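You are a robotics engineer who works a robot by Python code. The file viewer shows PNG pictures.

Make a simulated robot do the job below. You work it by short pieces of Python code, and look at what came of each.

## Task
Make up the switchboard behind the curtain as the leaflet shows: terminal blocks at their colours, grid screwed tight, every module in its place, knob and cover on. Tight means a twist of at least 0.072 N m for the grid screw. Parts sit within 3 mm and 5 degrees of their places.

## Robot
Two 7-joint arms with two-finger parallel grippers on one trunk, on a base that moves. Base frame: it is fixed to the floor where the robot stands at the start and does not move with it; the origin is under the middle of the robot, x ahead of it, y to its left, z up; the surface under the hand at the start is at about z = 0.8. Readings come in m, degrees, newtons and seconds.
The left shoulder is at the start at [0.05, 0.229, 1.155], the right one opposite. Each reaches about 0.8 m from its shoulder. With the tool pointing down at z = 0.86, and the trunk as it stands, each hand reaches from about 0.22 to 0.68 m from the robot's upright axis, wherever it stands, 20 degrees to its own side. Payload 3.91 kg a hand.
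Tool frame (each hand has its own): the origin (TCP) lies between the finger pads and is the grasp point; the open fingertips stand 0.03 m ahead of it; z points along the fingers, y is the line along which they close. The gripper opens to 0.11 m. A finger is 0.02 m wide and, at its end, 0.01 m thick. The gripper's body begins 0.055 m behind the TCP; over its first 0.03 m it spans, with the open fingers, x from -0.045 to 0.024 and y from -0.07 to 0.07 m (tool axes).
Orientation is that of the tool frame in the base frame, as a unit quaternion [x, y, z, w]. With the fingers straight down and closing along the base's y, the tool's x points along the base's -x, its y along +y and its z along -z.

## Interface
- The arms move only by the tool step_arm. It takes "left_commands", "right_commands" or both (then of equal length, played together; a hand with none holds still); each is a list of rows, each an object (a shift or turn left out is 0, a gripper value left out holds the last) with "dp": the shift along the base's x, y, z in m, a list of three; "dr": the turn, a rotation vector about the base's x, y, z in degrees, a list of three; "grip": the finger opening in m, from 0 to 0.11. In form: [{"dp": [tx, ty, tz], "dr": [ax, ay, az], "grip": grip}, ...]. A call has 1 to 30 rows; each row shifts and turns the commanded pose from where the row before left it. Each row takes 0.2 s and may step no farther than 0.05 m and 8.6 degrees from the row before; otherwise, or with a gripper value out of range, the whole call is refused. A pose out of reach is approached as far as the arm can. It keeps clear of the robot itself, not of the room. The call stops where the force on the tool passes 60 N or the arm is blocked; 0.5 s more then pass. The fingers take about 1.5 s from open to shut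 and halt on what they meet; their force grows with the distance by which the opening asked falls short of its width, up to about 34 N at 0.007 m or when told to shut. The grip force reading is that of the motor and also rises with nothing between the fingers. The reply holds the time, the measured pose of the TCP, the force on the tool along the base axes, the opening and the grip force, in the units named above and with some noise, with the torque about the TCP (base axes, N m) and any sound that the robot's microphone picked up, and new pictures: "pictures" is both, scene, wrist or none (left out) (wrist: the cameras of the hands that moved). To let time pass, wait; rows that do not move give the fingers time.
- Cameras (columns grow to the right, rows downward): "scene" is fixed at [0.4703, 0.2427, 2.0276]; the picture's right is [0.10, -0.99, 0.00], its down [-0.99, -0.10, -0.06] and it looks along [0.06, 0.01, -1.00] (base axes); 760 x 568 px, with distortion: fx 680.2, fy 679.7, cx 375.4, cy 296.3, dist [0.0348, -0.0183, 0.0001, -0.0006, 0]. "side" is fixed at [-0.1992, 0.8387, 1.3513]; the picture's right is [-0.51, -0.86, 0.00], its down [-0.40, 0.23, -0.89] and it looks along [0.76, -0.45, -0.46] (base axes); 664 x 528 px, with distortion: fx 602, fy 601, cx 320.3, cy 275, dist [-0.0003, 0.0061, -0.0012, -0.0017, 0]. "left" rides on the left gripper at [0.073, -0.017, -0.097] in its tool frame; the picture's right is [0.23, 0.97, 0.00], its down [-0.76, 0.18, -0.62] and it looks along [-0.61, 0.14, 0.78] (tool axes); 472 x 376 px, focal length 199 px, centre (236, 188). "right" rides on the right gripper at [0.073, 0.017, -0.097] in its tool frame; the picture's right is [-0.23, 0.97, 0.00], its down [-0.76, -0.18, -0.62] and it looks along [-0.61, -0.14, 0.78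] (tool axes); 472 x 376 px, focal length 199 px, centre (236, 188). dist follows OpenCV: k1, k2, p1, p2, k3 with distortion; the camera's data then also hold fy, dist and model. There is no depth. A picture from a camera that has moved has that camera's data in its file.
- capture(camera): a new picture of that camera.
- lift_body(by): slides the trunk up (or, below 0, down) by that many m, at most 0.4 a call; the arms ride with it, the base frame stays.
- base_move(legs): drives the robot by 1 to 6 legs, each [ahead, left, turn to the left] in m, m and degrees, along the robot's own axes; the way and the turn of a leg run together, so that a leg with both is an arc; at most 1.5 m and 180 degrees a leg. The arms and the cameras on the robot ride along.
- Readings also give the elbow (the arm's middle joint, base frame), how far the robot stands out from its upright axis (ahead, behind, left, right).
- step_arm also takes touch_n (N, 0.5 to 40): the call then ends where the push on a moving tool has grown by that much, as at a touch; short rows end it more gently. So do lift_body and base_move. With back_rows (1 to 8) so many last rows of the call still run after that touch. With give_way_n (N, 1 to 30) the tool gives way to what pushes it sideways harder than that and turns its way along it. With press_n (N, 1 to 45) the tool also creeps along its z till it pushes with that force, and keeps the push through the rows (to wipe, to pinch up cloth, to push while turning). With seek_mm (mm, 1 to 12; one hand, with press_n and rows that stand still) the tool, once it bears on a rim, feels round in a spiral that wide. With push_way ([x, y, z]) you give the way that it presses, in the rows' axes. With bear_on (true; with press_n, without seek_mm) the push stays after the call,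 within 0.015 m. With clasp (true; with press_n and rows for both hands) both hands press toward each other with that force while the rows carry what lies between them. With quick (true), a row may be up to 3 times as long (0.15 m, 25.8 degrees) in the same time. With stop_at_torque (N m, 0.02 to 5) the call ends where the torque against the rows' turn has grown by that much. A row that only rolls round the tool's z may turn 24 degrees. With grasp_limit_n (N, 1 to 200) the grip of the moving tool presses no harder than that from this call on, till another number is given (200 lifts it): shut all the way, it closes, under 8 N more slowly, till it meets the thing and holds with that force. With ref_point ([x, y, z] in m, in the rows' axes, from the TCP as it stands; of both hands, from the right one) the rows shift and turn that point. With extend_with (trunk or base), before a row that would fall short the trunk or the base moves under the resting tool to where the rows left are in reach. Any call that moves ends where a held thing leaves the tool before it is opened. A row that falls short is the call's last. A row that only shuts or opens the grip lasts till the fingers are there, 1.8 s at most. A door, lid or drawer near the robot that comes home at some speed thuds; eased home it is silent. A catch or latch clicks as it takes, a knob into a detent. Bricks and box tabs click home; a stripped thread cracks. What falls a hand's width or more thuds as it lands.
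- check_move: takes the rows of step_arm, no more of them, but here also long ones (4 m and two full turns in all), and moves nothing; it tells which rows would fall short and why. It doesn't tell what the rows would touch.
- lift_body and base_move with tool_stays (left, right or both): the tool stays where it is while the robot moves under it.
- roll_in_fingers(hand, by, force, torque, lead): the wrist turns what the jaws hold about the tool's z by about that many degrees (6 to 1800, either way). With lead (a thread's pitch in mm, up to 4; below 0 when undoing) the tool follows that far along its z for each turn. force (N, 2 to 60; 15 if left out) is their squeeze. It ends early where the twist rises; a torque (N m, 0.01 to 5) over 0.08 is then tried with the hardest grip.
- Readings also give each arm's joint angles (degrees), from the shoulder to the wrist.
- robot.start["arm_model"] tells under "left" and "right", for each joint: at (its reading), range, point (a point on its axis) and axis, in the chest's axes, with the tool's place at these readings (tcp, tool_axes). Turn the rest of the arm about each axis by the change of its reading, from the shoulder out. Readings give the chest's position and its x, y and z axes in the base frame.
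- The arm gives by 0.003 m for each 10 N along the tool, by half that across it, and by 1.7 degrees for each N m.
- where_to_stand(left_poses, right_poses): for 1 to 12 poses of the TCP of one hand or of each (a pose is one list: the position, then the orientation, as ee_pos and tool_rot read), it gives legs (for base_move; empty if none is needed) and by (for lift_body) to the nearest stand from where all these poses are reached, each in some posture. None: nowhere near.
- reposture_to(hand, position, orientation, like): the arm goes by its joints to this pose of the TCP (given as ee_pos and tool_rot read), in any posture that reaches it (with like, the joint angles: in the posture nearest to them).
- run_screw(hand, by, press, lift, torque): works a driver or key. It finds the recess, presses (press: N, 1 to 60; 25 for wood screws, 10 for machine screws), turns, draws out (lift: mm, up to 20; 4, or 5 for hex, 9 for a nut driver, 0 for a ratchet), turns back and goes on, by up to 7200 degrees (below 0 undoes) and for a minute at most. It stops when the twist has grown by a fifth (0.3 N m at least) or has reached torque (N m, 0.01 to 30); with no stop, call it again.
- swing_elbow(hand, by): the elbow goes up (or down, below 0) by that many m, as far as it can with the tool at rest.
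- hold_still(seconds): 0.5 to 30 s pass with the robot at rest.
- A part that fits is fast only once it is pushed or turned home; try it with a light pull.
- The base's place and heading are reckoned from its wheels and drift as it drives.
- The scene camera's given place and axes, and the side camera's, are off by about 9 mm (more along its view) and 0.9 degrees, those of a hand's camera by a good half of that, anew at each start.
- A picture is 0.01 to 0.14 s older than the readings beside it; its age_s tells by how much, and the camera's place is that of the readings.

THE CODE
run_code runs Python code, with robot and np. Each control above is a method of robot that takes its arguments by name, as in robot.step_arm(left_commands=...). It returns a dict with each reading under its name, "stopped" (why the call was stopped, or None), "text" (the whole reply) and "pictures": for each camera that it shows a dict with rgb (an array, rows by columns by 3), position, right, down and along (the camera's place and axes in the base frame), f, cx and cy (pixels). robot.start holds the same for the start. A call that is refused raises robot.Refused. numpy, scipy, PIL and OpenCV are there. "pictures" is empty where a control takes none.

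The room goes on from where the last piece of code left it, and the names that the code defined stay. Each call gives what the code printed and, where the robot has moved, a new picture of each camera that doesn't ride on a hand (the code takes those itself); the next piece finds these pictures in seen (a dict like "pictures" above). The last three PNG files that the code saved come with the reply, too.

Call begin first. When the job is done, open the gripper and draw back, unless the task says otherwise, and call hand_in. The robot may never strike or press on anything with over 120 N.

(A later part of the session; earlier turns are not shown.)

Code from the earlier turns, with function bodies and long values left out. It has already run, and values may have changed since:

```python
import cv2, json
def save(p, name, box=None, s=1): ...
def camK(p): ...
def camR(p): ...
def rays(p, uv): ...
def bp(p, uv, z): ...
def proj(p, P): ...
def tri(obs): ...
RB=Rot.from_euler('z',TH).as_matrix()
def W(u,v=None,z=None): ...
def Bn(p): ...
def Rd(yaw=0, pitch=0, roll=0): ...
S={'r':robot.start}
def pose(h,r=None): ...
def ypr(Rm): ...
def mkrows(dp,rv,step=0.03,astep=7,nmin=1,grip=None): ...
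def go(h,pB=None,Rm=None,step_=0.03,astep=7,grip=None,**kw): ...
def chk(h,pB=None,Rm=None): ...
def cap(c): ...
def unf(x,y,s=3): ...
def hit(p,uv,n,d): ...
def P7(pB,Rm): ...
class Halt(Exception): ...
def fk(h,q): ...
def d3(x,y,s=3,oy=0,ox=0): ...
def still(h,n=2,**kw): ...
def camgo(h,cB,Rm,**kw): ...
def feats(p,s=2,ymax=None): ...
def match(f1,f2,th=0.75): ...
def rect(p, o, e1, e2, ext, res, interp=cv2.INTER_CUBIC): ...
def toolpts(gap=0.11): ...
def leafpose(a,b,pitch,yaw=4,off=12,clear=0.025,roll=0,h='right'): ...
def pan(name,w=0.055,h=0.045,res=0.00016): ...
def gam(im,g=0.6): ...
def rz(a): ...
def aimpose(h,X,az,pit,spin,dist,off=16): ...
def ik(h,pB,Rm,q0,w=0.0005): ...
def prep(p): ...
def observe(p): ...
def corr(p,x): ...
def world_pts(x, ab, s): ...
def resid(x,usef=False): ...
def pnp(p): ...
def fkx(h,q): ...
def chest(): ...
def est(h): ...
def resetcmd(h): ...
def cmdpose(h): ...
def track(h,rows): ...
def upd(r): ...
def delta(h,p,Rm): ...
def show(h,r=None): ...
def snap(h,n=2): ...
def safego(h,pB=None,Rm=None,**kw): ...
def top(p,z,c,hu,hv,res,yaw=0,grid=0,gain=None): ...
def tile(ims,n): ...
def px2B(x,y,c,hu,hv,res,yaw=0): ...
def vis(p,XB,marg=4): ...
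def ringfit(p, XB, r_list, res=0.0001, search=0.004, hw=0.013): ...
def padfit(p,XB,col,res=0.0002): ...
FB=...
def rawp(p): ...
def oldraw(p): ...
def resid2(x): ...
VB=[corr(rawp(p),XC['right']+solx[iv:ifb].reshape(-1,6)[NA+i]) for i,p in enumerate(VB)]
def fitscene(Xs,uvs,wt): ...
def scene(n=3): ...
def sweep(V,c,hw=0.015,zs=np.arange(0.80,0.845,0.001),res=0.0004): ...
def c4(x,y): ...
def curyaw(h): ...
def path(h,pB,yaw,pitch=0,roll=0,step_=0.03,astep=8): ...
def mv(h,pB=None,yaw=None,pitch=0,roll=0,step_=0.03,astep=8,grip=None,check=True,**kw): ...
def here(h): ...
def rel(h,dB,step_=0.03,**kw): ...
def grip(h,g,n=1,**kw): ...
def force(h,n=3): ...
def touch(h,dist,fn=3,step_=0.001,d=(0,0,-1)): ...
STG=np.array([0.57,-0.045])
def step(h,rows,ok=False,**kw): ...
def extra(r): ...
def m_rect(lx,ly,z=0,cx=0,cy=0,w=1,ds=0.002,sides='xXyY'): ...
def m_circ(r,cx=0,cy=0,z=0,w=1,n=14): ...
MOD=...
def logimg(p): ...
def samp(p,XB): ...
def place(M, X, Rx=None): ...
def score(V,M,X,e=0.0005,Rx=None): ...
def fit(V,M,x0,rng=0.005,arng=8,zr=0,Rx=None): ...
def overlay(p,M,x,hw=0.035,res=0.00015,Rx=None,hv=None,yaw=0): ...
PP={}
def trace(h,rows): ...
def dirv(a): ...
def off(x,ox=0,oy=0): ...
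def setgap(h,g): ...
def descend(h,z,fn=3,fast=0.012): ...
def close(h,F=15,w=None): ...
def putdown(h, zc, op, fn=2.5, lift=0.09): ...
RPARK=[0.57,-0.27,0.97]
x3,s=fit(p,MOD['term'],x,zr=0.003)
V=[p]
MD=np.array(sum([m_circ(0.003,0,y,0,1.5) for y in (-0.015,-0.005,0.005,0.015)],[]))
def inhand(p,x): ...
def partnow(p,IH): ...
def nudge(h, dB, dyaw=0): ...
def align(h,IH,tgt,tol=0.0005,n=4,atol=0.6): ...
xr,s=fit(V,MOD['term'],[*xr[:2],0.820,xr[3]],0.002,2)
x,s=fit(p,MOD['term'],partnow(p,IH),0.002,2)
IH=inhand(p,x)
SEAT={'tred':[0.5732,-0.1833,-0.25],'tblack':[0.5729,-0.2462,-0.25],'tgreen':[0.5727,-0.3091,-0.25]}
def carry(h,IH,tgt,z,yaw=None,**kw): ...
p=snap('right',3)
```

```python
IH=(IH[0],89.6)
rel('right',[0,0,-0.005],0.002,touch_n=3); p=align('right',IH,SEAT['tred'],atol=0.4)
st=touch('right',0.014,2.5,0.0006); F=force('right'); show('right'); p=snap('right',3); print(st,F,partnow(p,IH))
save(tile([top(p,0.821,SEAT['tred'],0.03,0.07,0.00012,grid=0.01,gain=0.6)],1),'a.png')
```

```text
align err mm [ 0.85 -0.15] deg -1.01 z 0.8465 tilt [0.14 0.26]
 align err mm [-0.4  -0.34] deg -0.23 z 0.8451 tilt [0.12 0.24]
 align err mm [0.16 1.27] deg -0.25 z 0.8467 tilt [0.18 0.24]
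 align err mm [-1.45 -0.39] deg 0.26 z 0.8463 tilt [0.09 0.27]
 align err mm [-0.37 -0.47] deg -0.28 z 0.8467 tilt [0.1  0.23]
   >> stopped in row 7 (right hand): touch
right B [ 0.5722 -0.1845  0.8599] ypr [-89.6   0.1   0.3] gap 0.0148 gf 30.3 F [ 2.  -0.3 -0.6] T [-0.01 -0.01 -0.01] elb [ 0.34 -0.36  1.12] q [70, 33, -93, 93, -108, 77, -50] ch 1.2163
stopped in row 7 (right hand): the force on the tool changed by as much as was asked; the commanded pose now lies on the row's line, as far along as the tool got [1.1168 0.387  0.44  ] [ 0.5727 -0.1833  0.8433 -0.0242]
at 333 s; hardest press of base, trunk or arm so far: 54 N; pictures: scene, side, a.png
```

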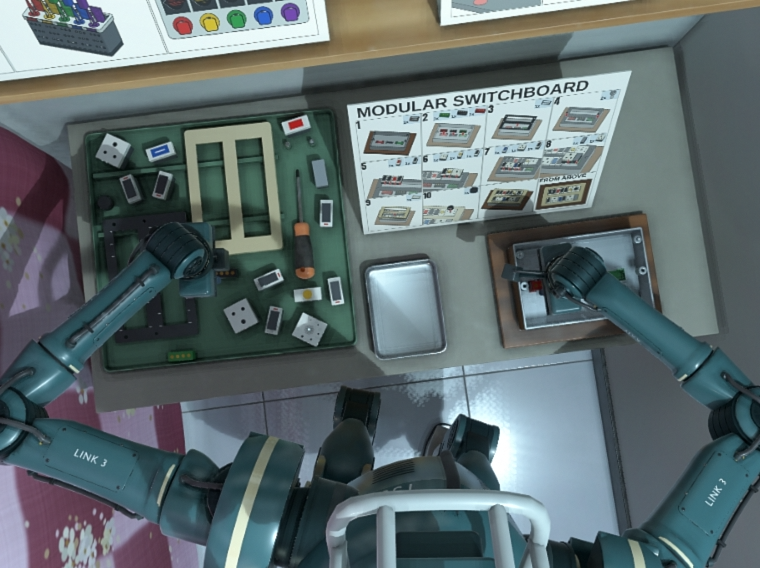

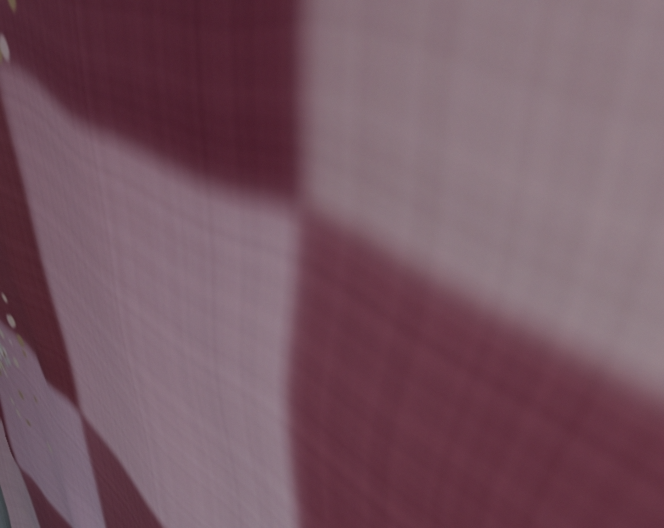

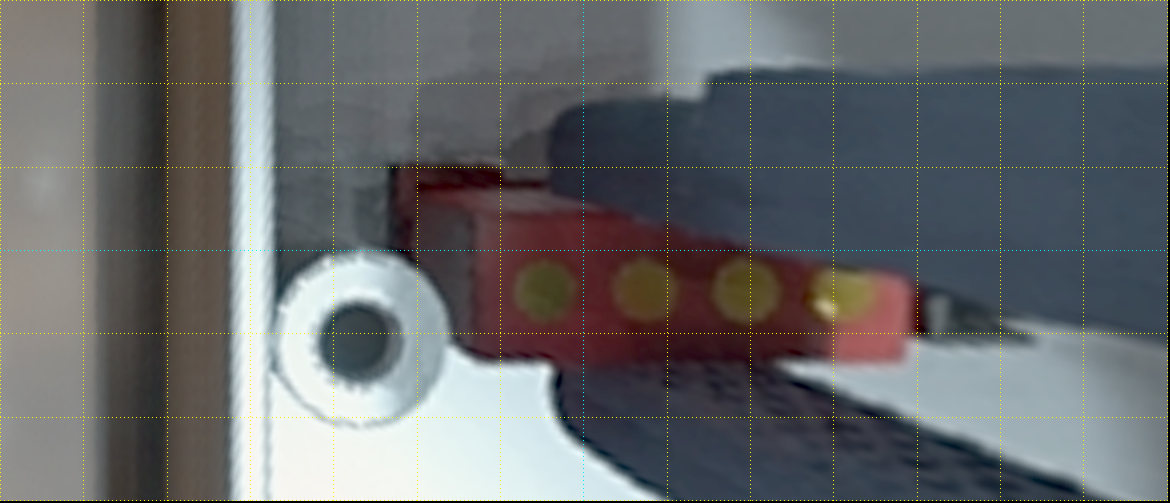

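```python
r=step('right',[{'dp':[0,0,0]}]*3,ok=True,press_n=18,seek_mm=2); show('right'); print(force('right'))
p=snap('right',3); x=partnow(p,IH); print(x, fit(p,MOD['term'],x,0.002,2))
save(tile([top(p,0.821,SEAT['tred'],0.03,0.07,0.00012,grid=0.01,gain=0.6)],1),'a.png')
```

```text
>> the right tool went since the first touch: [0.0009, -0.0005, -0.0007]
   >> heard: snap
   >> stopped in row 3 (right hand): it sank and bears again, or is held from two sides; the commanded pose is now the measured one
right B [ 0.5735 -0.1854  0.8575] ypr [-89.8  -0.2   0.1] gap 0.0148 gf 30.0 F [-2.6  0.3  2.5] T [ 0.    0.01 -0.03] elb [ 0.33 -0.36  1.12] q [70, 33, -93, 92, -108, 77, -51] ch 1.216
[-2.0839  0.3104  3.28  ]
[ 0.5736 -0.1843  0.8406 -0.1291] (array([ 0.5737, -0.1844,  0.8406,  0.0709]), np.float64(1.1656078133255916))
at 336 s; hardest press of base, trunk or arm so far: 54 N; pictures: scene, side, a.png
```

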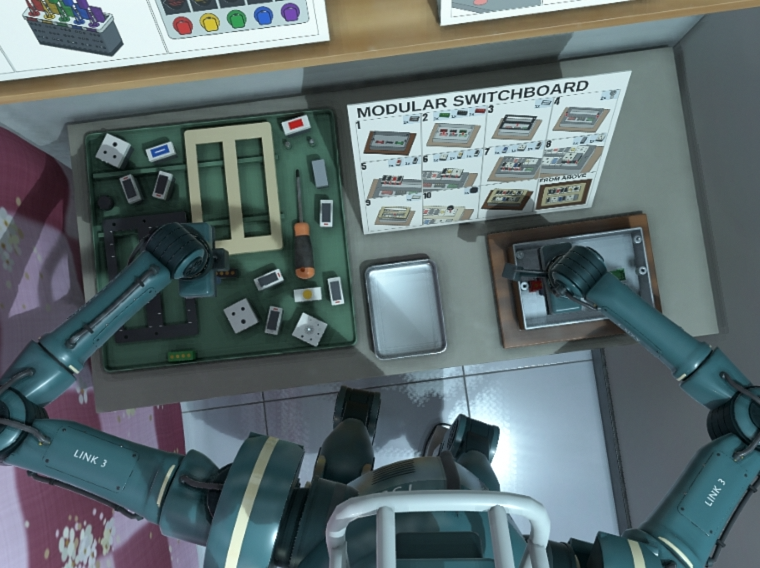

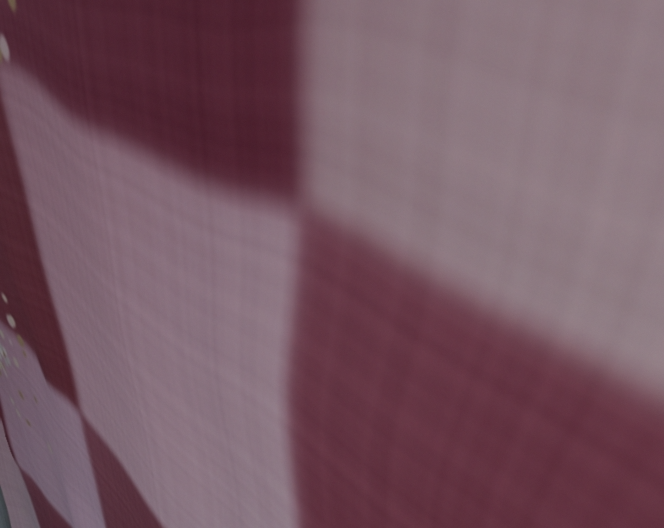

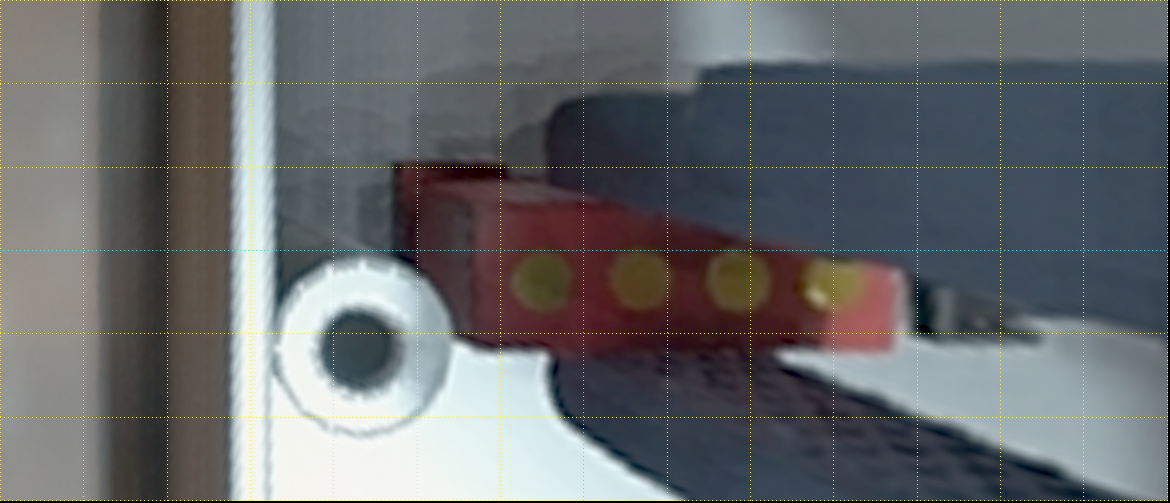

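```python
def pulltest(h,fn=2.5):
    F0=force(h)[2]; z0=est(h)[0][2]
    st=touch(h,0.005,max(1.0,F0+fn),0.0005,(0,0,1)); F=force(h); print('pull: stop',bool(st),'F',np.round(F,1),'dz',round(est(h)[0][2]-z0,4)); return bool(st)
pulltest('right')
grip('right',0.026,1); rel('right',[0,0,0.02],0.005); rel('right',[0,0,0.02],0.02); still('right')
p=snap('right',3); print(fit(p,MOD['term'],[*SEAT['tred'][:2],0.8406,0],0.002,2))
mv('right',[*here('right')[:2],0.96]); mv('right',RPARK,-90)
def lookfit(h,M,x,tyaw,z=0.89,gap=None,rng=0.006,arng=8,g=None):
    g=x[:2] if g is None else g
    if np.linalg.norm(here(h)[:2]-g)>0.01 or abs(curyaw(h)-tyaw)>10: mv(h,[*g,max(0.925,z)],tyaw,step_=0.025,grip=gap)
    mv(h,[*g,z],tyaw,step_=0.02,grip=gap); still(h)
    p=snap(h); x2,s=fit(p,M,x,rng,arng); print('fit',x2,round(s,2),'moved mm',np.round((x2-x)[:2]*1e3,1)); return p,x2,s
x=PP['tblack'].copy(); x[2]=0.824
p,x,s=lookfit('left',MOD['term'],x,x[3]-90,0.885,0.028); show('left')
save(tile([overlay(p,MOD['term'],x,0.05,0.0002),cv2.resize(p['rgb'][:240],None,fx=2,fy=2)],2),'a.png')
```

```text
>> heard: pop
   >> stopped in row 8 (right hand): touch
pull: stop True F [-0.1 -0.  -0.3] dz 0.0001
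(array([ 0.5735, -0.1841,  0.8406,  0.    ]), np.float64(1.3638052486611485))
fit [ 0.672   0.3804  0.824  -5.8   ] 1.44 moved mm [ 0.5 -0.3]
left B [0.6722 0.3797 0.8856] ypr [-95.3  -0.   -0.2] gap 0.0278 gf 0.0 F [-0.5 -0.1 -0.2] T [ 0.05 -0.02  0.01] elb [0.48 0.58 1.2 ] q [50, 86, -76, 112, 78, -67, -45] ch 1.2166
at 346 s; hardest press of base, trunk or arm so far: 54 N; pictures: scene, side, a.png
```

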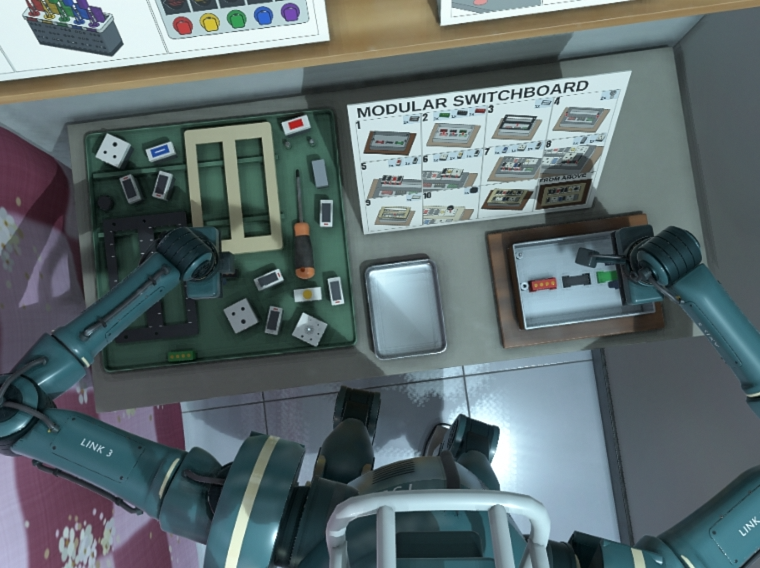

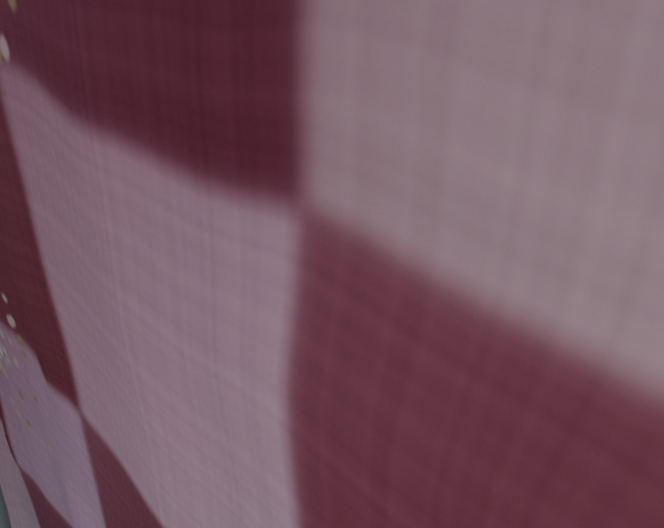

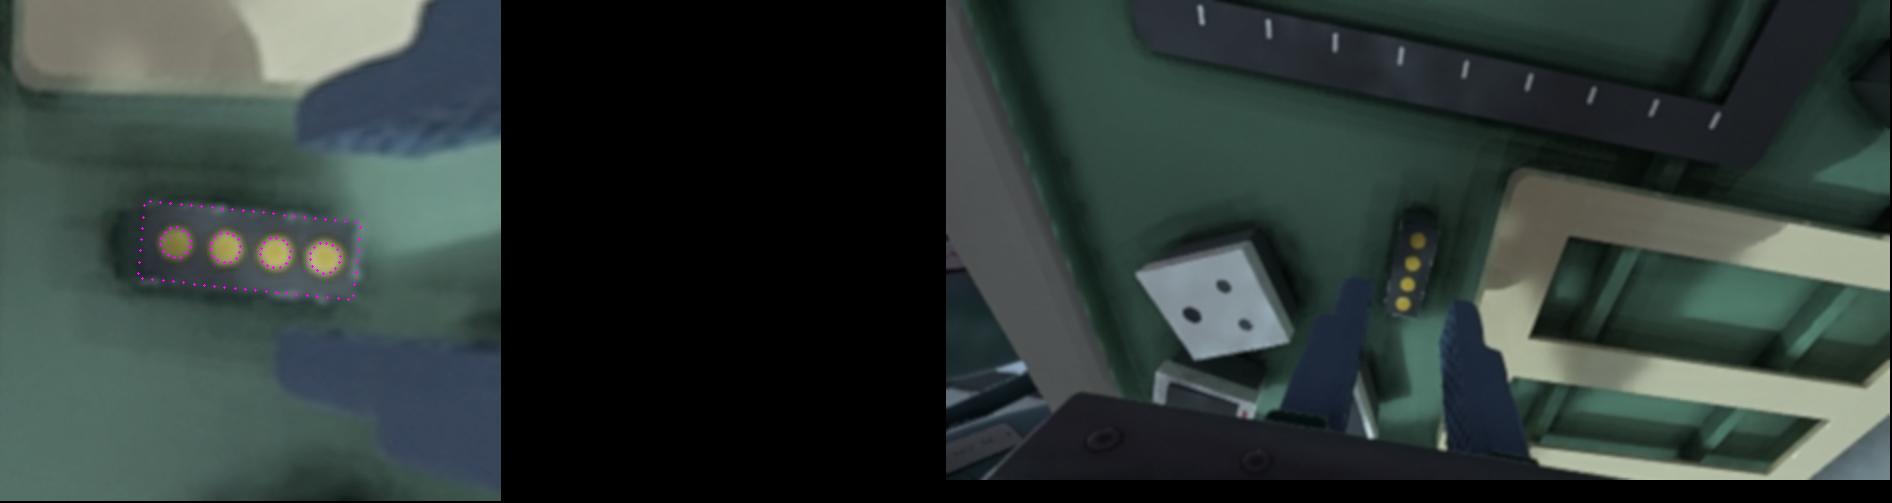

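```python
def fingerpress(h,xy,ztop,yaw,F=15,gap=0.003):
    zt=max(here(h)[2],0.93)
    mv(h,[xy[0],xy[1],zt],yaw,grip=gap); mv(h,[xy[0],xy[1],ztop+0.03+0.02],yaw,step_=0.02); setgap(h,gap)
    rel(h,[0,0,-0.016],0.004,touch_n=3); st=touch(h,0.009,2,0.0008); z0=est(h)[0][2]-0.03
    r=step(h,[{'dp':[0,0,0]}]*8,ok=True,press_n=F); z1=est(h)[0][2]-0.03; print('press: first touch',round(z0,4),'end',round(z1,4),'F',np.round(Bn(r[h+'_contact_force']),1))
    rel(h,[0,0,0.012],0.004); return r
r=fingerpress('right',[0.5735,-0.184],0.8406,-90)
rel('right',[0,0,0.02],0.02); mv('right',[*here('right')[:2],0.96]); mv('right',RPARK,-90)
```

```text
>> stopped in row 10 (right hand): touch
   >> heard: snap
press: first touch 0.8391 end 0.8393 F [-3.7 -1.7 14.7]
  (tracking reset right [-0.8 -1.6 -7.5] [-0.1  0.1 -0. ] )
at 358 s; hardest press of base, trunk or arm so far: 54 N; pictures: scene, side
```

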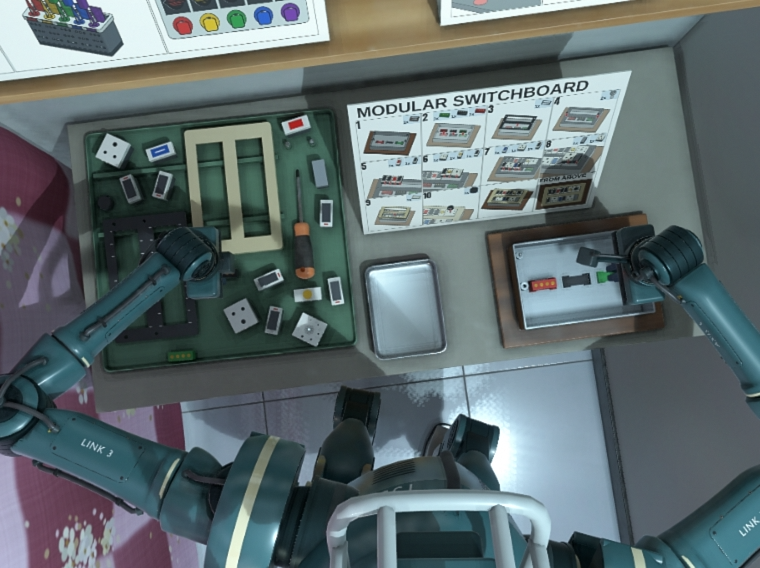

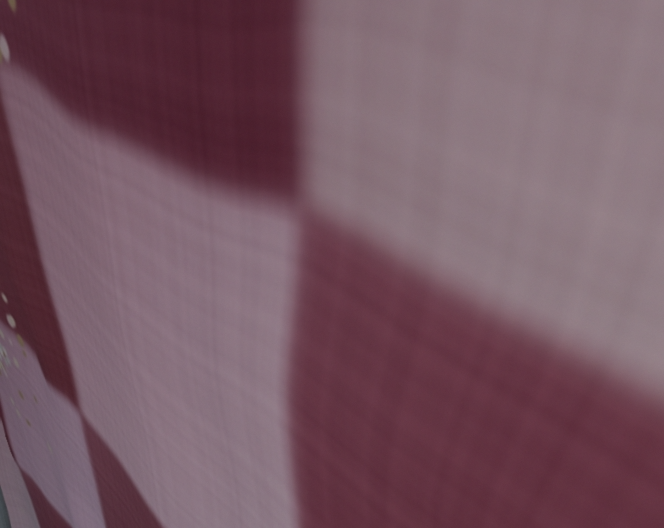

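```python
def freecal(h):
    resetcmd(h); rel(h,[0,0,0.004],0.002)
def lpick(x,tyaw,w,ztip,g=None,op=0.008,F=15,h='left'):
    g=x[:2] if g is None else g
    mv(h,[*g,here(h)[2]],tyaw,step_=0.01); setgap(h,w+op)
    descend(h,ztip+0.03); close(h,F,w); t=Bn(est(h)[0])
    rel(h,[0,0,0.02],0.005); rel(h,[0,0,0.925-here(h)[2]],0.02)
    print('held gap',S['r'][h+'_finger_gap'])
    d=x[:2]-g; return dict(o=np.array([d@dirv(tyaw),d@dirv(tyaw+90)]),dy=x[3]-tyaw,z=t[2],w=w)
def lstage(G,tyaw,at=None,dz=-0.004,back=(0.64,0.27)):
    at=STG if at is None else at
    g=at-G['o'][0]*dirv(tyaw)-G['o'][1]*dirv(tyaw+90)
    if here('left')[1]>0.33: mv('left',[min(max(here('left')[0],0.62),0.72),0.28,0.93],curyaw('left')+np.clip(tyaw-curyaw('left'),-40,40),step_=0.025)
    elif here('left')[0]>0.68: mv('left',[0.64,max(0.22,here('left')[1]),0.93],curyaw('left')+np.clip(tyaw-curyaw('left'),-40,40),step_=0.025)
    mv('left',[*g,0.92],tyaw)
    putdown('left',G['z']+dz,G['w']+0.014)
    if back: mv('left',[*back,0.94],np.clip(tyaw,-100,20))
    return (G['dy']+tyaw+180)%360-180
def rterm(name):
    mv('right',[*STG,0.95],-90,grip=0.028); mv('right',[*STG,0.865],-90); still('right')
    p=snap('right'); xr,s=fit(p,MOD['term'],[*STG,0.82,0]); print('staged',xr,s); im0=overlay(p,MOD['term'],xr)
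    assert s>1.0
    mv('right',[xr[0],xr[1],0.86],xr[3]-90,step_=0.01)
    descend('right',0.837); close('right',30,0.016)
    p=snap('right',3); x,s=fit(p,MOD['term'],xr,0.002,2); IH=inhand(p,x); print('in hand',IH,s); IH=(IH[0],89.7)
    rel('right',[0,0,0.02],0.005); rel('right',[0,0,0.07],0.02)
    carry('right',IH,SEAT[name],0.927); descend('right',0.864,fast=0.004); still('right')
    p=align('right',IH,SEAT[name],tol=0.001,n=1)
    st=touch('right',0.012,2.5,0.0006); p=snap('right',2); print('touch at',partnow(p,IH))
    r=step('right',[{'dp':[0,0,0]}]*3,ok=True,press_n=18,seek_mm=2)
    p=snap('right',3); x=partnow(p,IH); print('seated',x,np.round(force('right'),1))
    im=top(p,0.821,SEAT[name],0.035,0.07,0.00015,grid=0.01,gain=0.6); save(tile([im0,im],2),'a.png')
    return r,x
def rrelease(op,z=0.96):
    grip('right',op,1); rel('right',[0,0,0.02],0.005); freecal('right'); mv('right',[*here('right')[:2],z]); mv('right',RPARK,-90)
SEAT={'tred':[0.5735,-0.184,-0.1],'tblack':[0.5732,-0.2466,-0.1],'tgreen':[0.5729,-0.3092,-0.1]}
G=lpick(x,x[3]-90,0.016,0.810)
lstage(G,-90)
r,xs=rterm('tblack')
```

```text
closed gap 0.0151 gf 13.6 F [ 0.4 -0.1  0.1]
held gap 0.0151
   >> stopped in row 9 (left hand): touch
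put down at 0.8366 expected 0.8362 touch True
staged [ 0.5706 -0.0442  0.82    0.    ] 1.7337972629339173
closed gap 0.0147 gf 28.0 F [0.2 0.1 0.2]
in hand (array([0.0005, 0.0002, 0.0178]), np.float64(89.16934123056177)) 1.4308622538819347
 align err mm [-0.65 -0.11] deg 0.14 z 0.8486 tilt [ 0.03 -0.14]
   >> heard: snap
   >> stopped in row 15 (right hand): touch
touch at [ 0.5729 -0.2459  0.84   -0.2352]
   >> the right tool went since the first touch: [0.0, 0.0, -0.0004]
seated [ 0.5732 -0.2464  0.8397  0.4056] [3.1 1.6 6.6]
at 418 s; hardest press of base, trunk or arm so far: 54 N; pictures: scene, side, a.png
```

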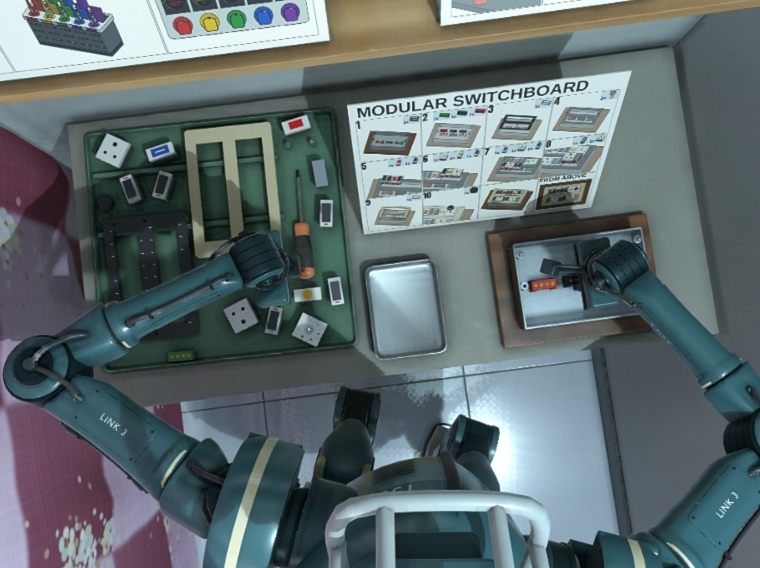

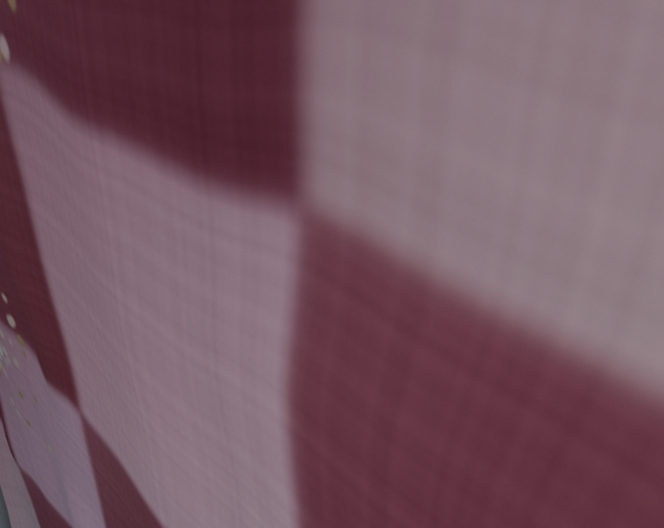

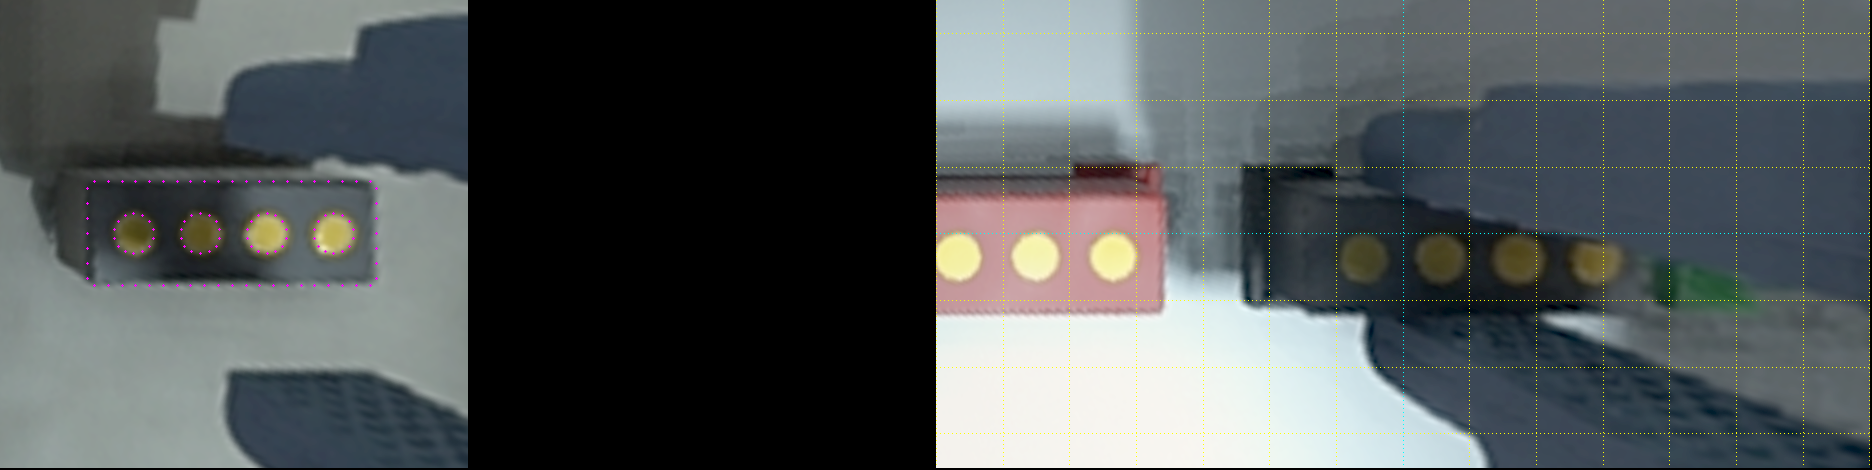

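```python
rrelease(0.026)
def heard(r): return [l.split(':',1)[1].strip() for l in r['text'].split('\n') if l.startswith('heard')]
x=PP['tgreen'].copy(); x[2]=0.824
mv('left',[0.6,0.42,0.93],-20,step_=0.02,grip=0.056)
p,x,s=lookfit('left',MOD['term'],x,x[3],0.885,0.056,g=x[:2]+[0.003,0]); show('left')
save(tile([overlay(p,MOD['term'],x,0.05,0.0002),cv2.resize(p['rgb'][:240],None,fx=2,fy=2)],2),'a.png')
```

```text
(tracking reset right [-1.4 -0.3 -5.1] [-0.1  0.  -0.5] )
fit [ 0.5327  0.4761  0.824  -2.6   ] 1.0 moved mm [-0.3 -0.1]
left B [0.5362 0.4751 0.8855] ypr [-2.3  0.1 -0.1] gap 0.0561 gf 0.1 F [-0.1 -0.5  0.3] T [-0.01 -0.03  0.01] elb [0.38 0.6  1.29] q [42, 114, -91, 129, 73, -44, 42] ch 1.2182
at 427 s; hardest press of base, trunk or arm so far: 54 N; pictures: scene, side, a.png
```

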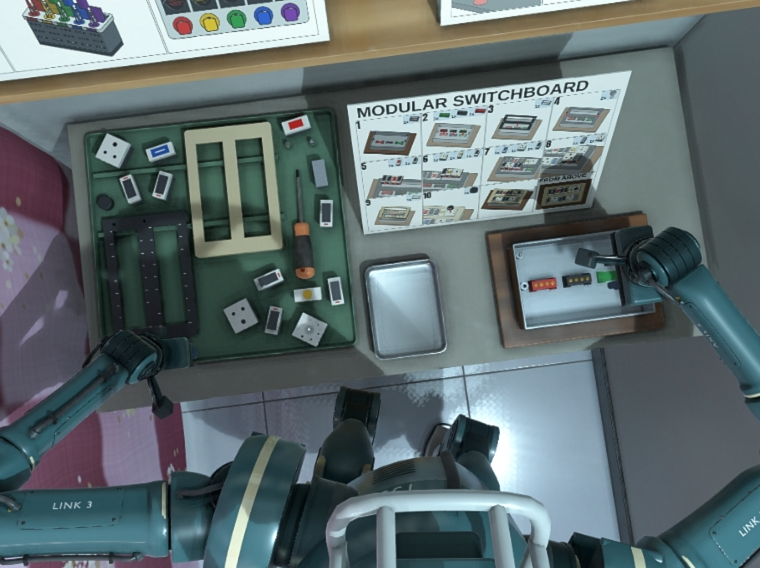

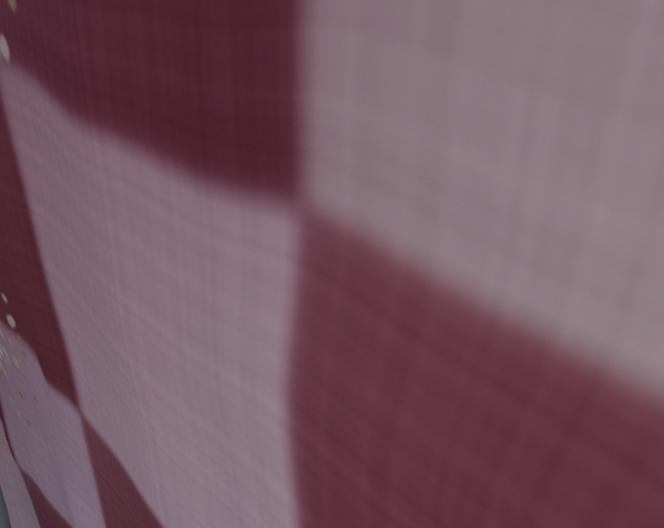

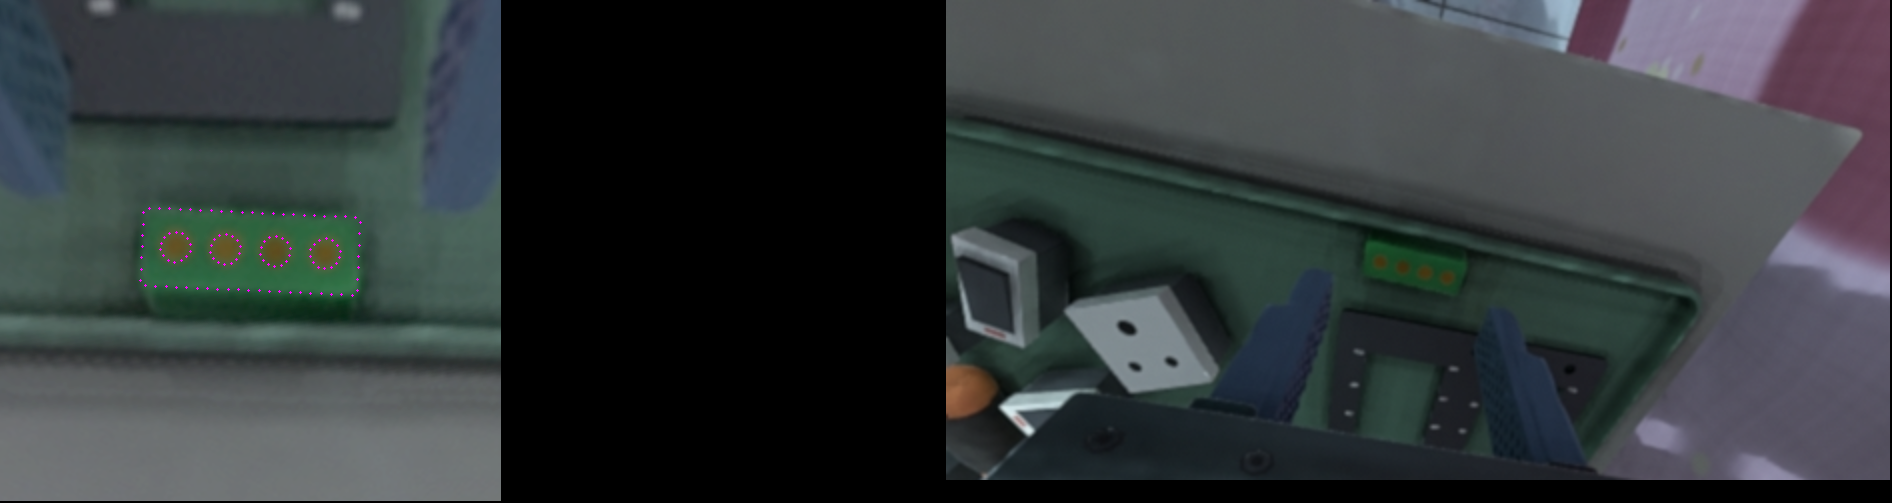

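```python
def rterm(name):
    mv('right',[*STG,0.95],-90,grip=0.028); mv('right',[*STG,0.865],-90); still('right')
    p=snap('right'); xr,s=fit(p,MOD['term'],[*STG,0.82,0]); print('staged',xr,s); im0=overlay(p,MOD['term'],xr)
    assert s>0.95
    mv('right',[xr[0],xr[1],0.86],xr[3]-90,step_=0.01)
    descend('right',0.837); close('right',30,0.016)
    p=snap('right',3); x,s=fit(p,MOD['term'],xr,0.002,2); IH=inhand(p,x); print('in hand',IH,s); IH=(IH[0],89.7)
    rel('right',[0,0,0.02],0.005); rel('right',[0,0,0.07],0.02)
    carry('right',IH,SEAT[name],0.927); descend('right',0.864,fast=0.004); still('right')
    p=align('right',IH,SEAT[name],tol=0.001,n=1)
    st=touch('right',0.012,2.5,0.0006); hs=heard(S['r']); p=snap('right',2); print('touch at',partnow(p,IH))
    if not hs: r=step('right',[{'dp':[0,0,0]}]*3,ok=True,press_n=15,seek_mm=2)
    else: r=step('right',[{'dp':[0,0,0]}]*5,ok=True,press_n=10)
    p=snap('right',3); x=partnow(p,IH); print('seated',x,np.round(force('right'),1))
    im=top(p,0.821,SEAT[name],0.035,0.07,0.00015,grid=0.01,gain=0.6); save(tile([im0,im],2),'a.png')
    return r,x
G=lpick(x,x[3],0.0437,0.811,g=x[:2]+[0.003,0])
lstage(G,0)
r,xs=rterm('tgreen')
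```

```text
closed gap 0.0431 gf 12.5 F [-0.  -0.1 -0.4]
held gap 0.0431
   >> stopped in row 9 (left hand): touch
put down at 0.8364 expected 0.8366 touch True
staged [ 0.5704 -0.0444  0.82   -0.6   ] 1.3909300454240991
closed gap 0.0151 gf 29.8 F [ 0.1  0.1 -0.1]
in hand (array([0.0014, 0.0003, 0.0175]), np.float64(88.99630716542697)) 1.1987161832980642
 align err mm [-0.32  0.24] deg 0.17 z 0.847 tilt [ 0.29 -0.04]
   >> stopped in row 6 (right hand): touch
touch at [ 0.5736 -0.3087  0.8452 -0.1682]
   >> the right tool went since the first touch: [-0.0007, 0.0004, -0.0047]
   >> heard: snap
   >> stopped in row 3 (right hand): it sank and bears again, or is held from two sides; the commanded pose is now the measured one
seated [ 0.5727 -0.308   0.8402 -0.2996] [-2.9 -0.1  3.3]
at 473 s; hardest press of base, trunk or arm so far: 54 N; pictures: scene, side, a.png
```

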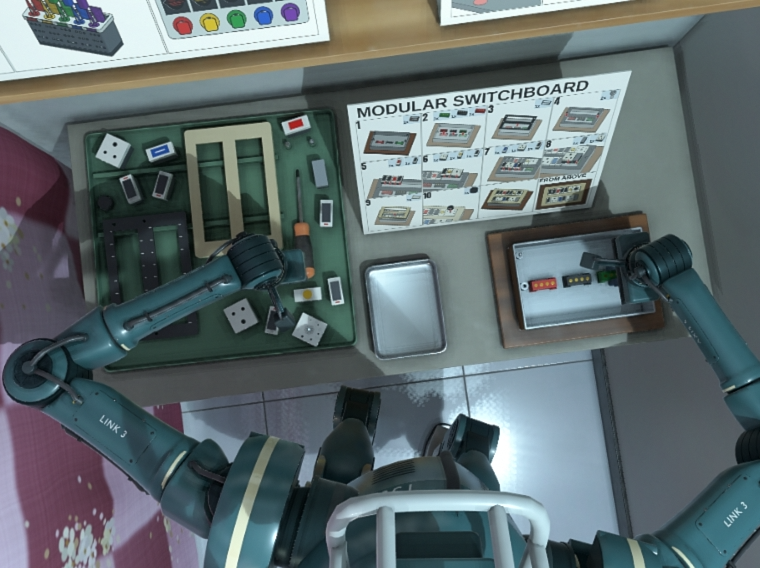

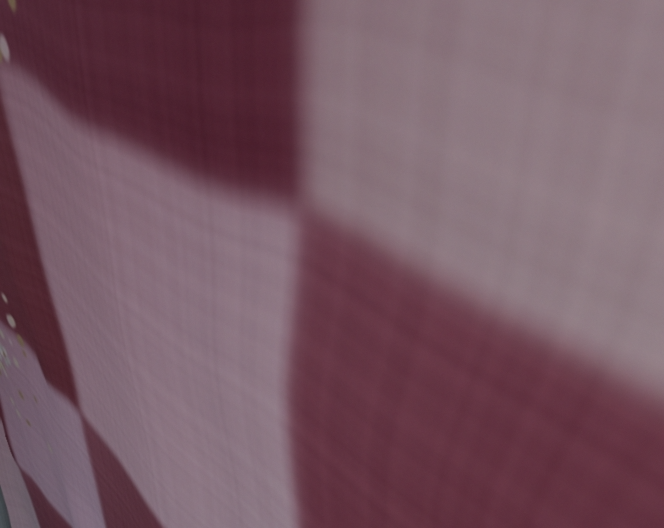

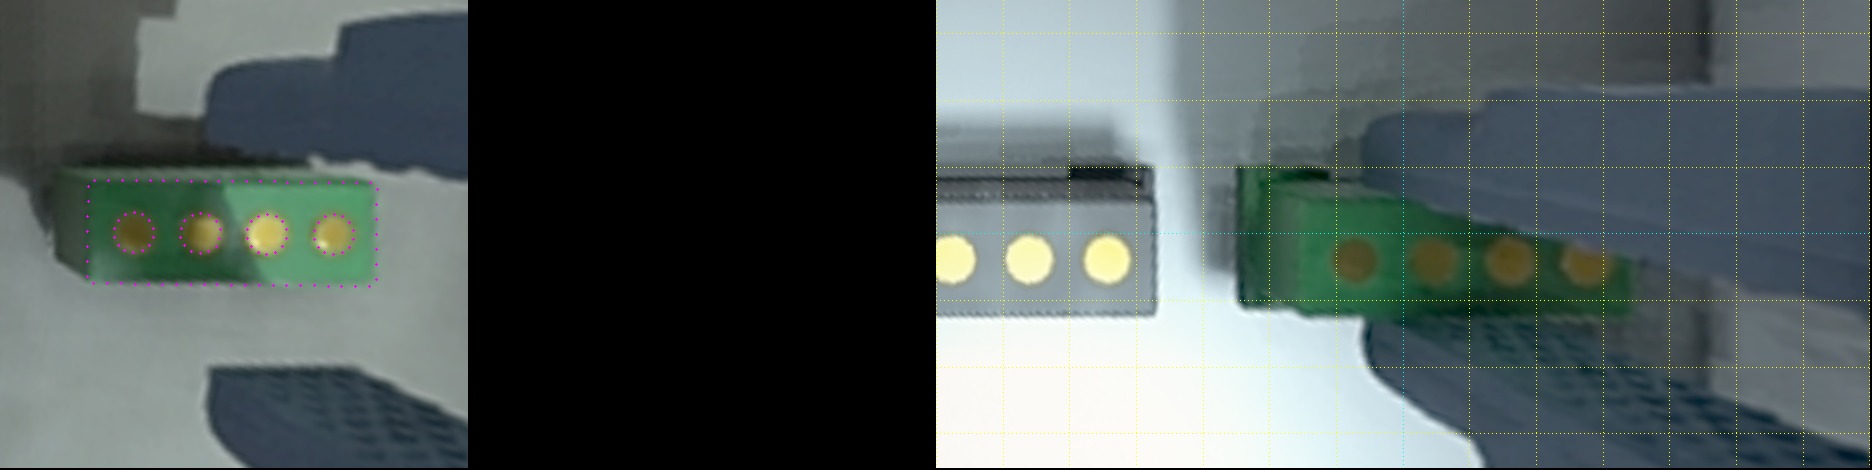

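```python
grip('right',0.026,1); rel('right',[0,0,0.02],0.005); freecal('right'); mv('right',[*here('right')[:2],0.93],grip=0.11)
VB2=[]
for pB,yw in [([0.59,-0.33,0.915],-90),([0.59,-0.19,0.915],-90),([0.60,-0.17,0.915],-10),([0.60,-0.31,0.915],-20),([0.57,-0.32,0.915],-150),([0.57,-0.17,0.915],-180),([0.59,-0.15,0.915],-260),([0.59,-0.29,0.915],-270),([0.57,-0.24,0.93],-180)]:
    mv('right',pB,yw); still('right'); VB2.append(snap('right',3))
mv('right',RPARK,-90); show('right')
for k in SEAT:
    V=[p for p in VB2 if vis(p,np.r_[SEAT[k][0],SEAT[k][1]+0.02,0.84]) and vis(p,np.r_[SEAT[k][0],SEAT[k][1]-0.02,0.84])]
    print(k,len(V),fit(V,MOD['term'],[*SEAT[k][:2],0.84,0],0.002,2,0.003))
MB=np.array(m_circ(0.0068,n=32)+m_circ(0.0027,n=20)); MP=np.array(m_circ(0.0068,n=32))
ims=[]
for k,c,M in (('bL',[0.5731,-0.1435],MB),('bR',[0.5725,-0.3491],MB),('pL',[0.6285,-0.1435],MP),('pR',[0.628,-0.3491],MP)):
    V=[p for p in VB2+VB if vis(p,np.r_[c,0.865],14)]
    x,s=fit(V,M,[*c,0.865,0],0.003,0,0.003); print(k,len(V),x,s); FB[k]=x[:3]
    ims+=[overlay(p,M,x,0.014,0.00012) for p in V[:6]]+[np.zeros((5,5,3),np.uint8)]*(6-len(V[:6]))
save(tile(ims,6),'a.png'); save(VB2[-1]['rgb'][:240],'b.png',None,3)
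```

```text
right B [ 0.5687 -0.2689  0.9681] ypr [-90.    0.3   0.1] gap 0.1096 gf 0.1 F [-0.8 -0.2  0.9] T [-0.01  0.   -0.02] elb [ 0.3  -0.39  1.16] q [77, 44, -83, 96, -99, 89, -62] ch 1.2148
tred 7 (array([ 0.5729, -0.1844,  0.839 ,  0.7   ]), np.float64(1.382245580264628))
tblack 7 (array([ 0.5725, -0.2464,  0.839 ,  0.    ]), np.float64(1.613785342630459))
tgreen 7 (array([ 0.5724, -0.3085,  0.839 ,  0.2   ]), np.float64(1.3577119624032115))
bL 13 [ 0.573  -0.1435  0.8658  0.    ] 1.7726120604477689
bR 12 [ 0.5724 -0.3495  0.8652  0.    ] 1.3437218091522274
pL 10 [ 0.6281 -0.1438  0.8665  0.    ] 1.2491579728201032
pR 7 [ 0.6275 -0.3498  0.8657  0.    ] 1.3265167114191823
at 504 s; hardest press of base, trunk or arm so far: 54 N; pictures: scene, side, a.png, b.png
```

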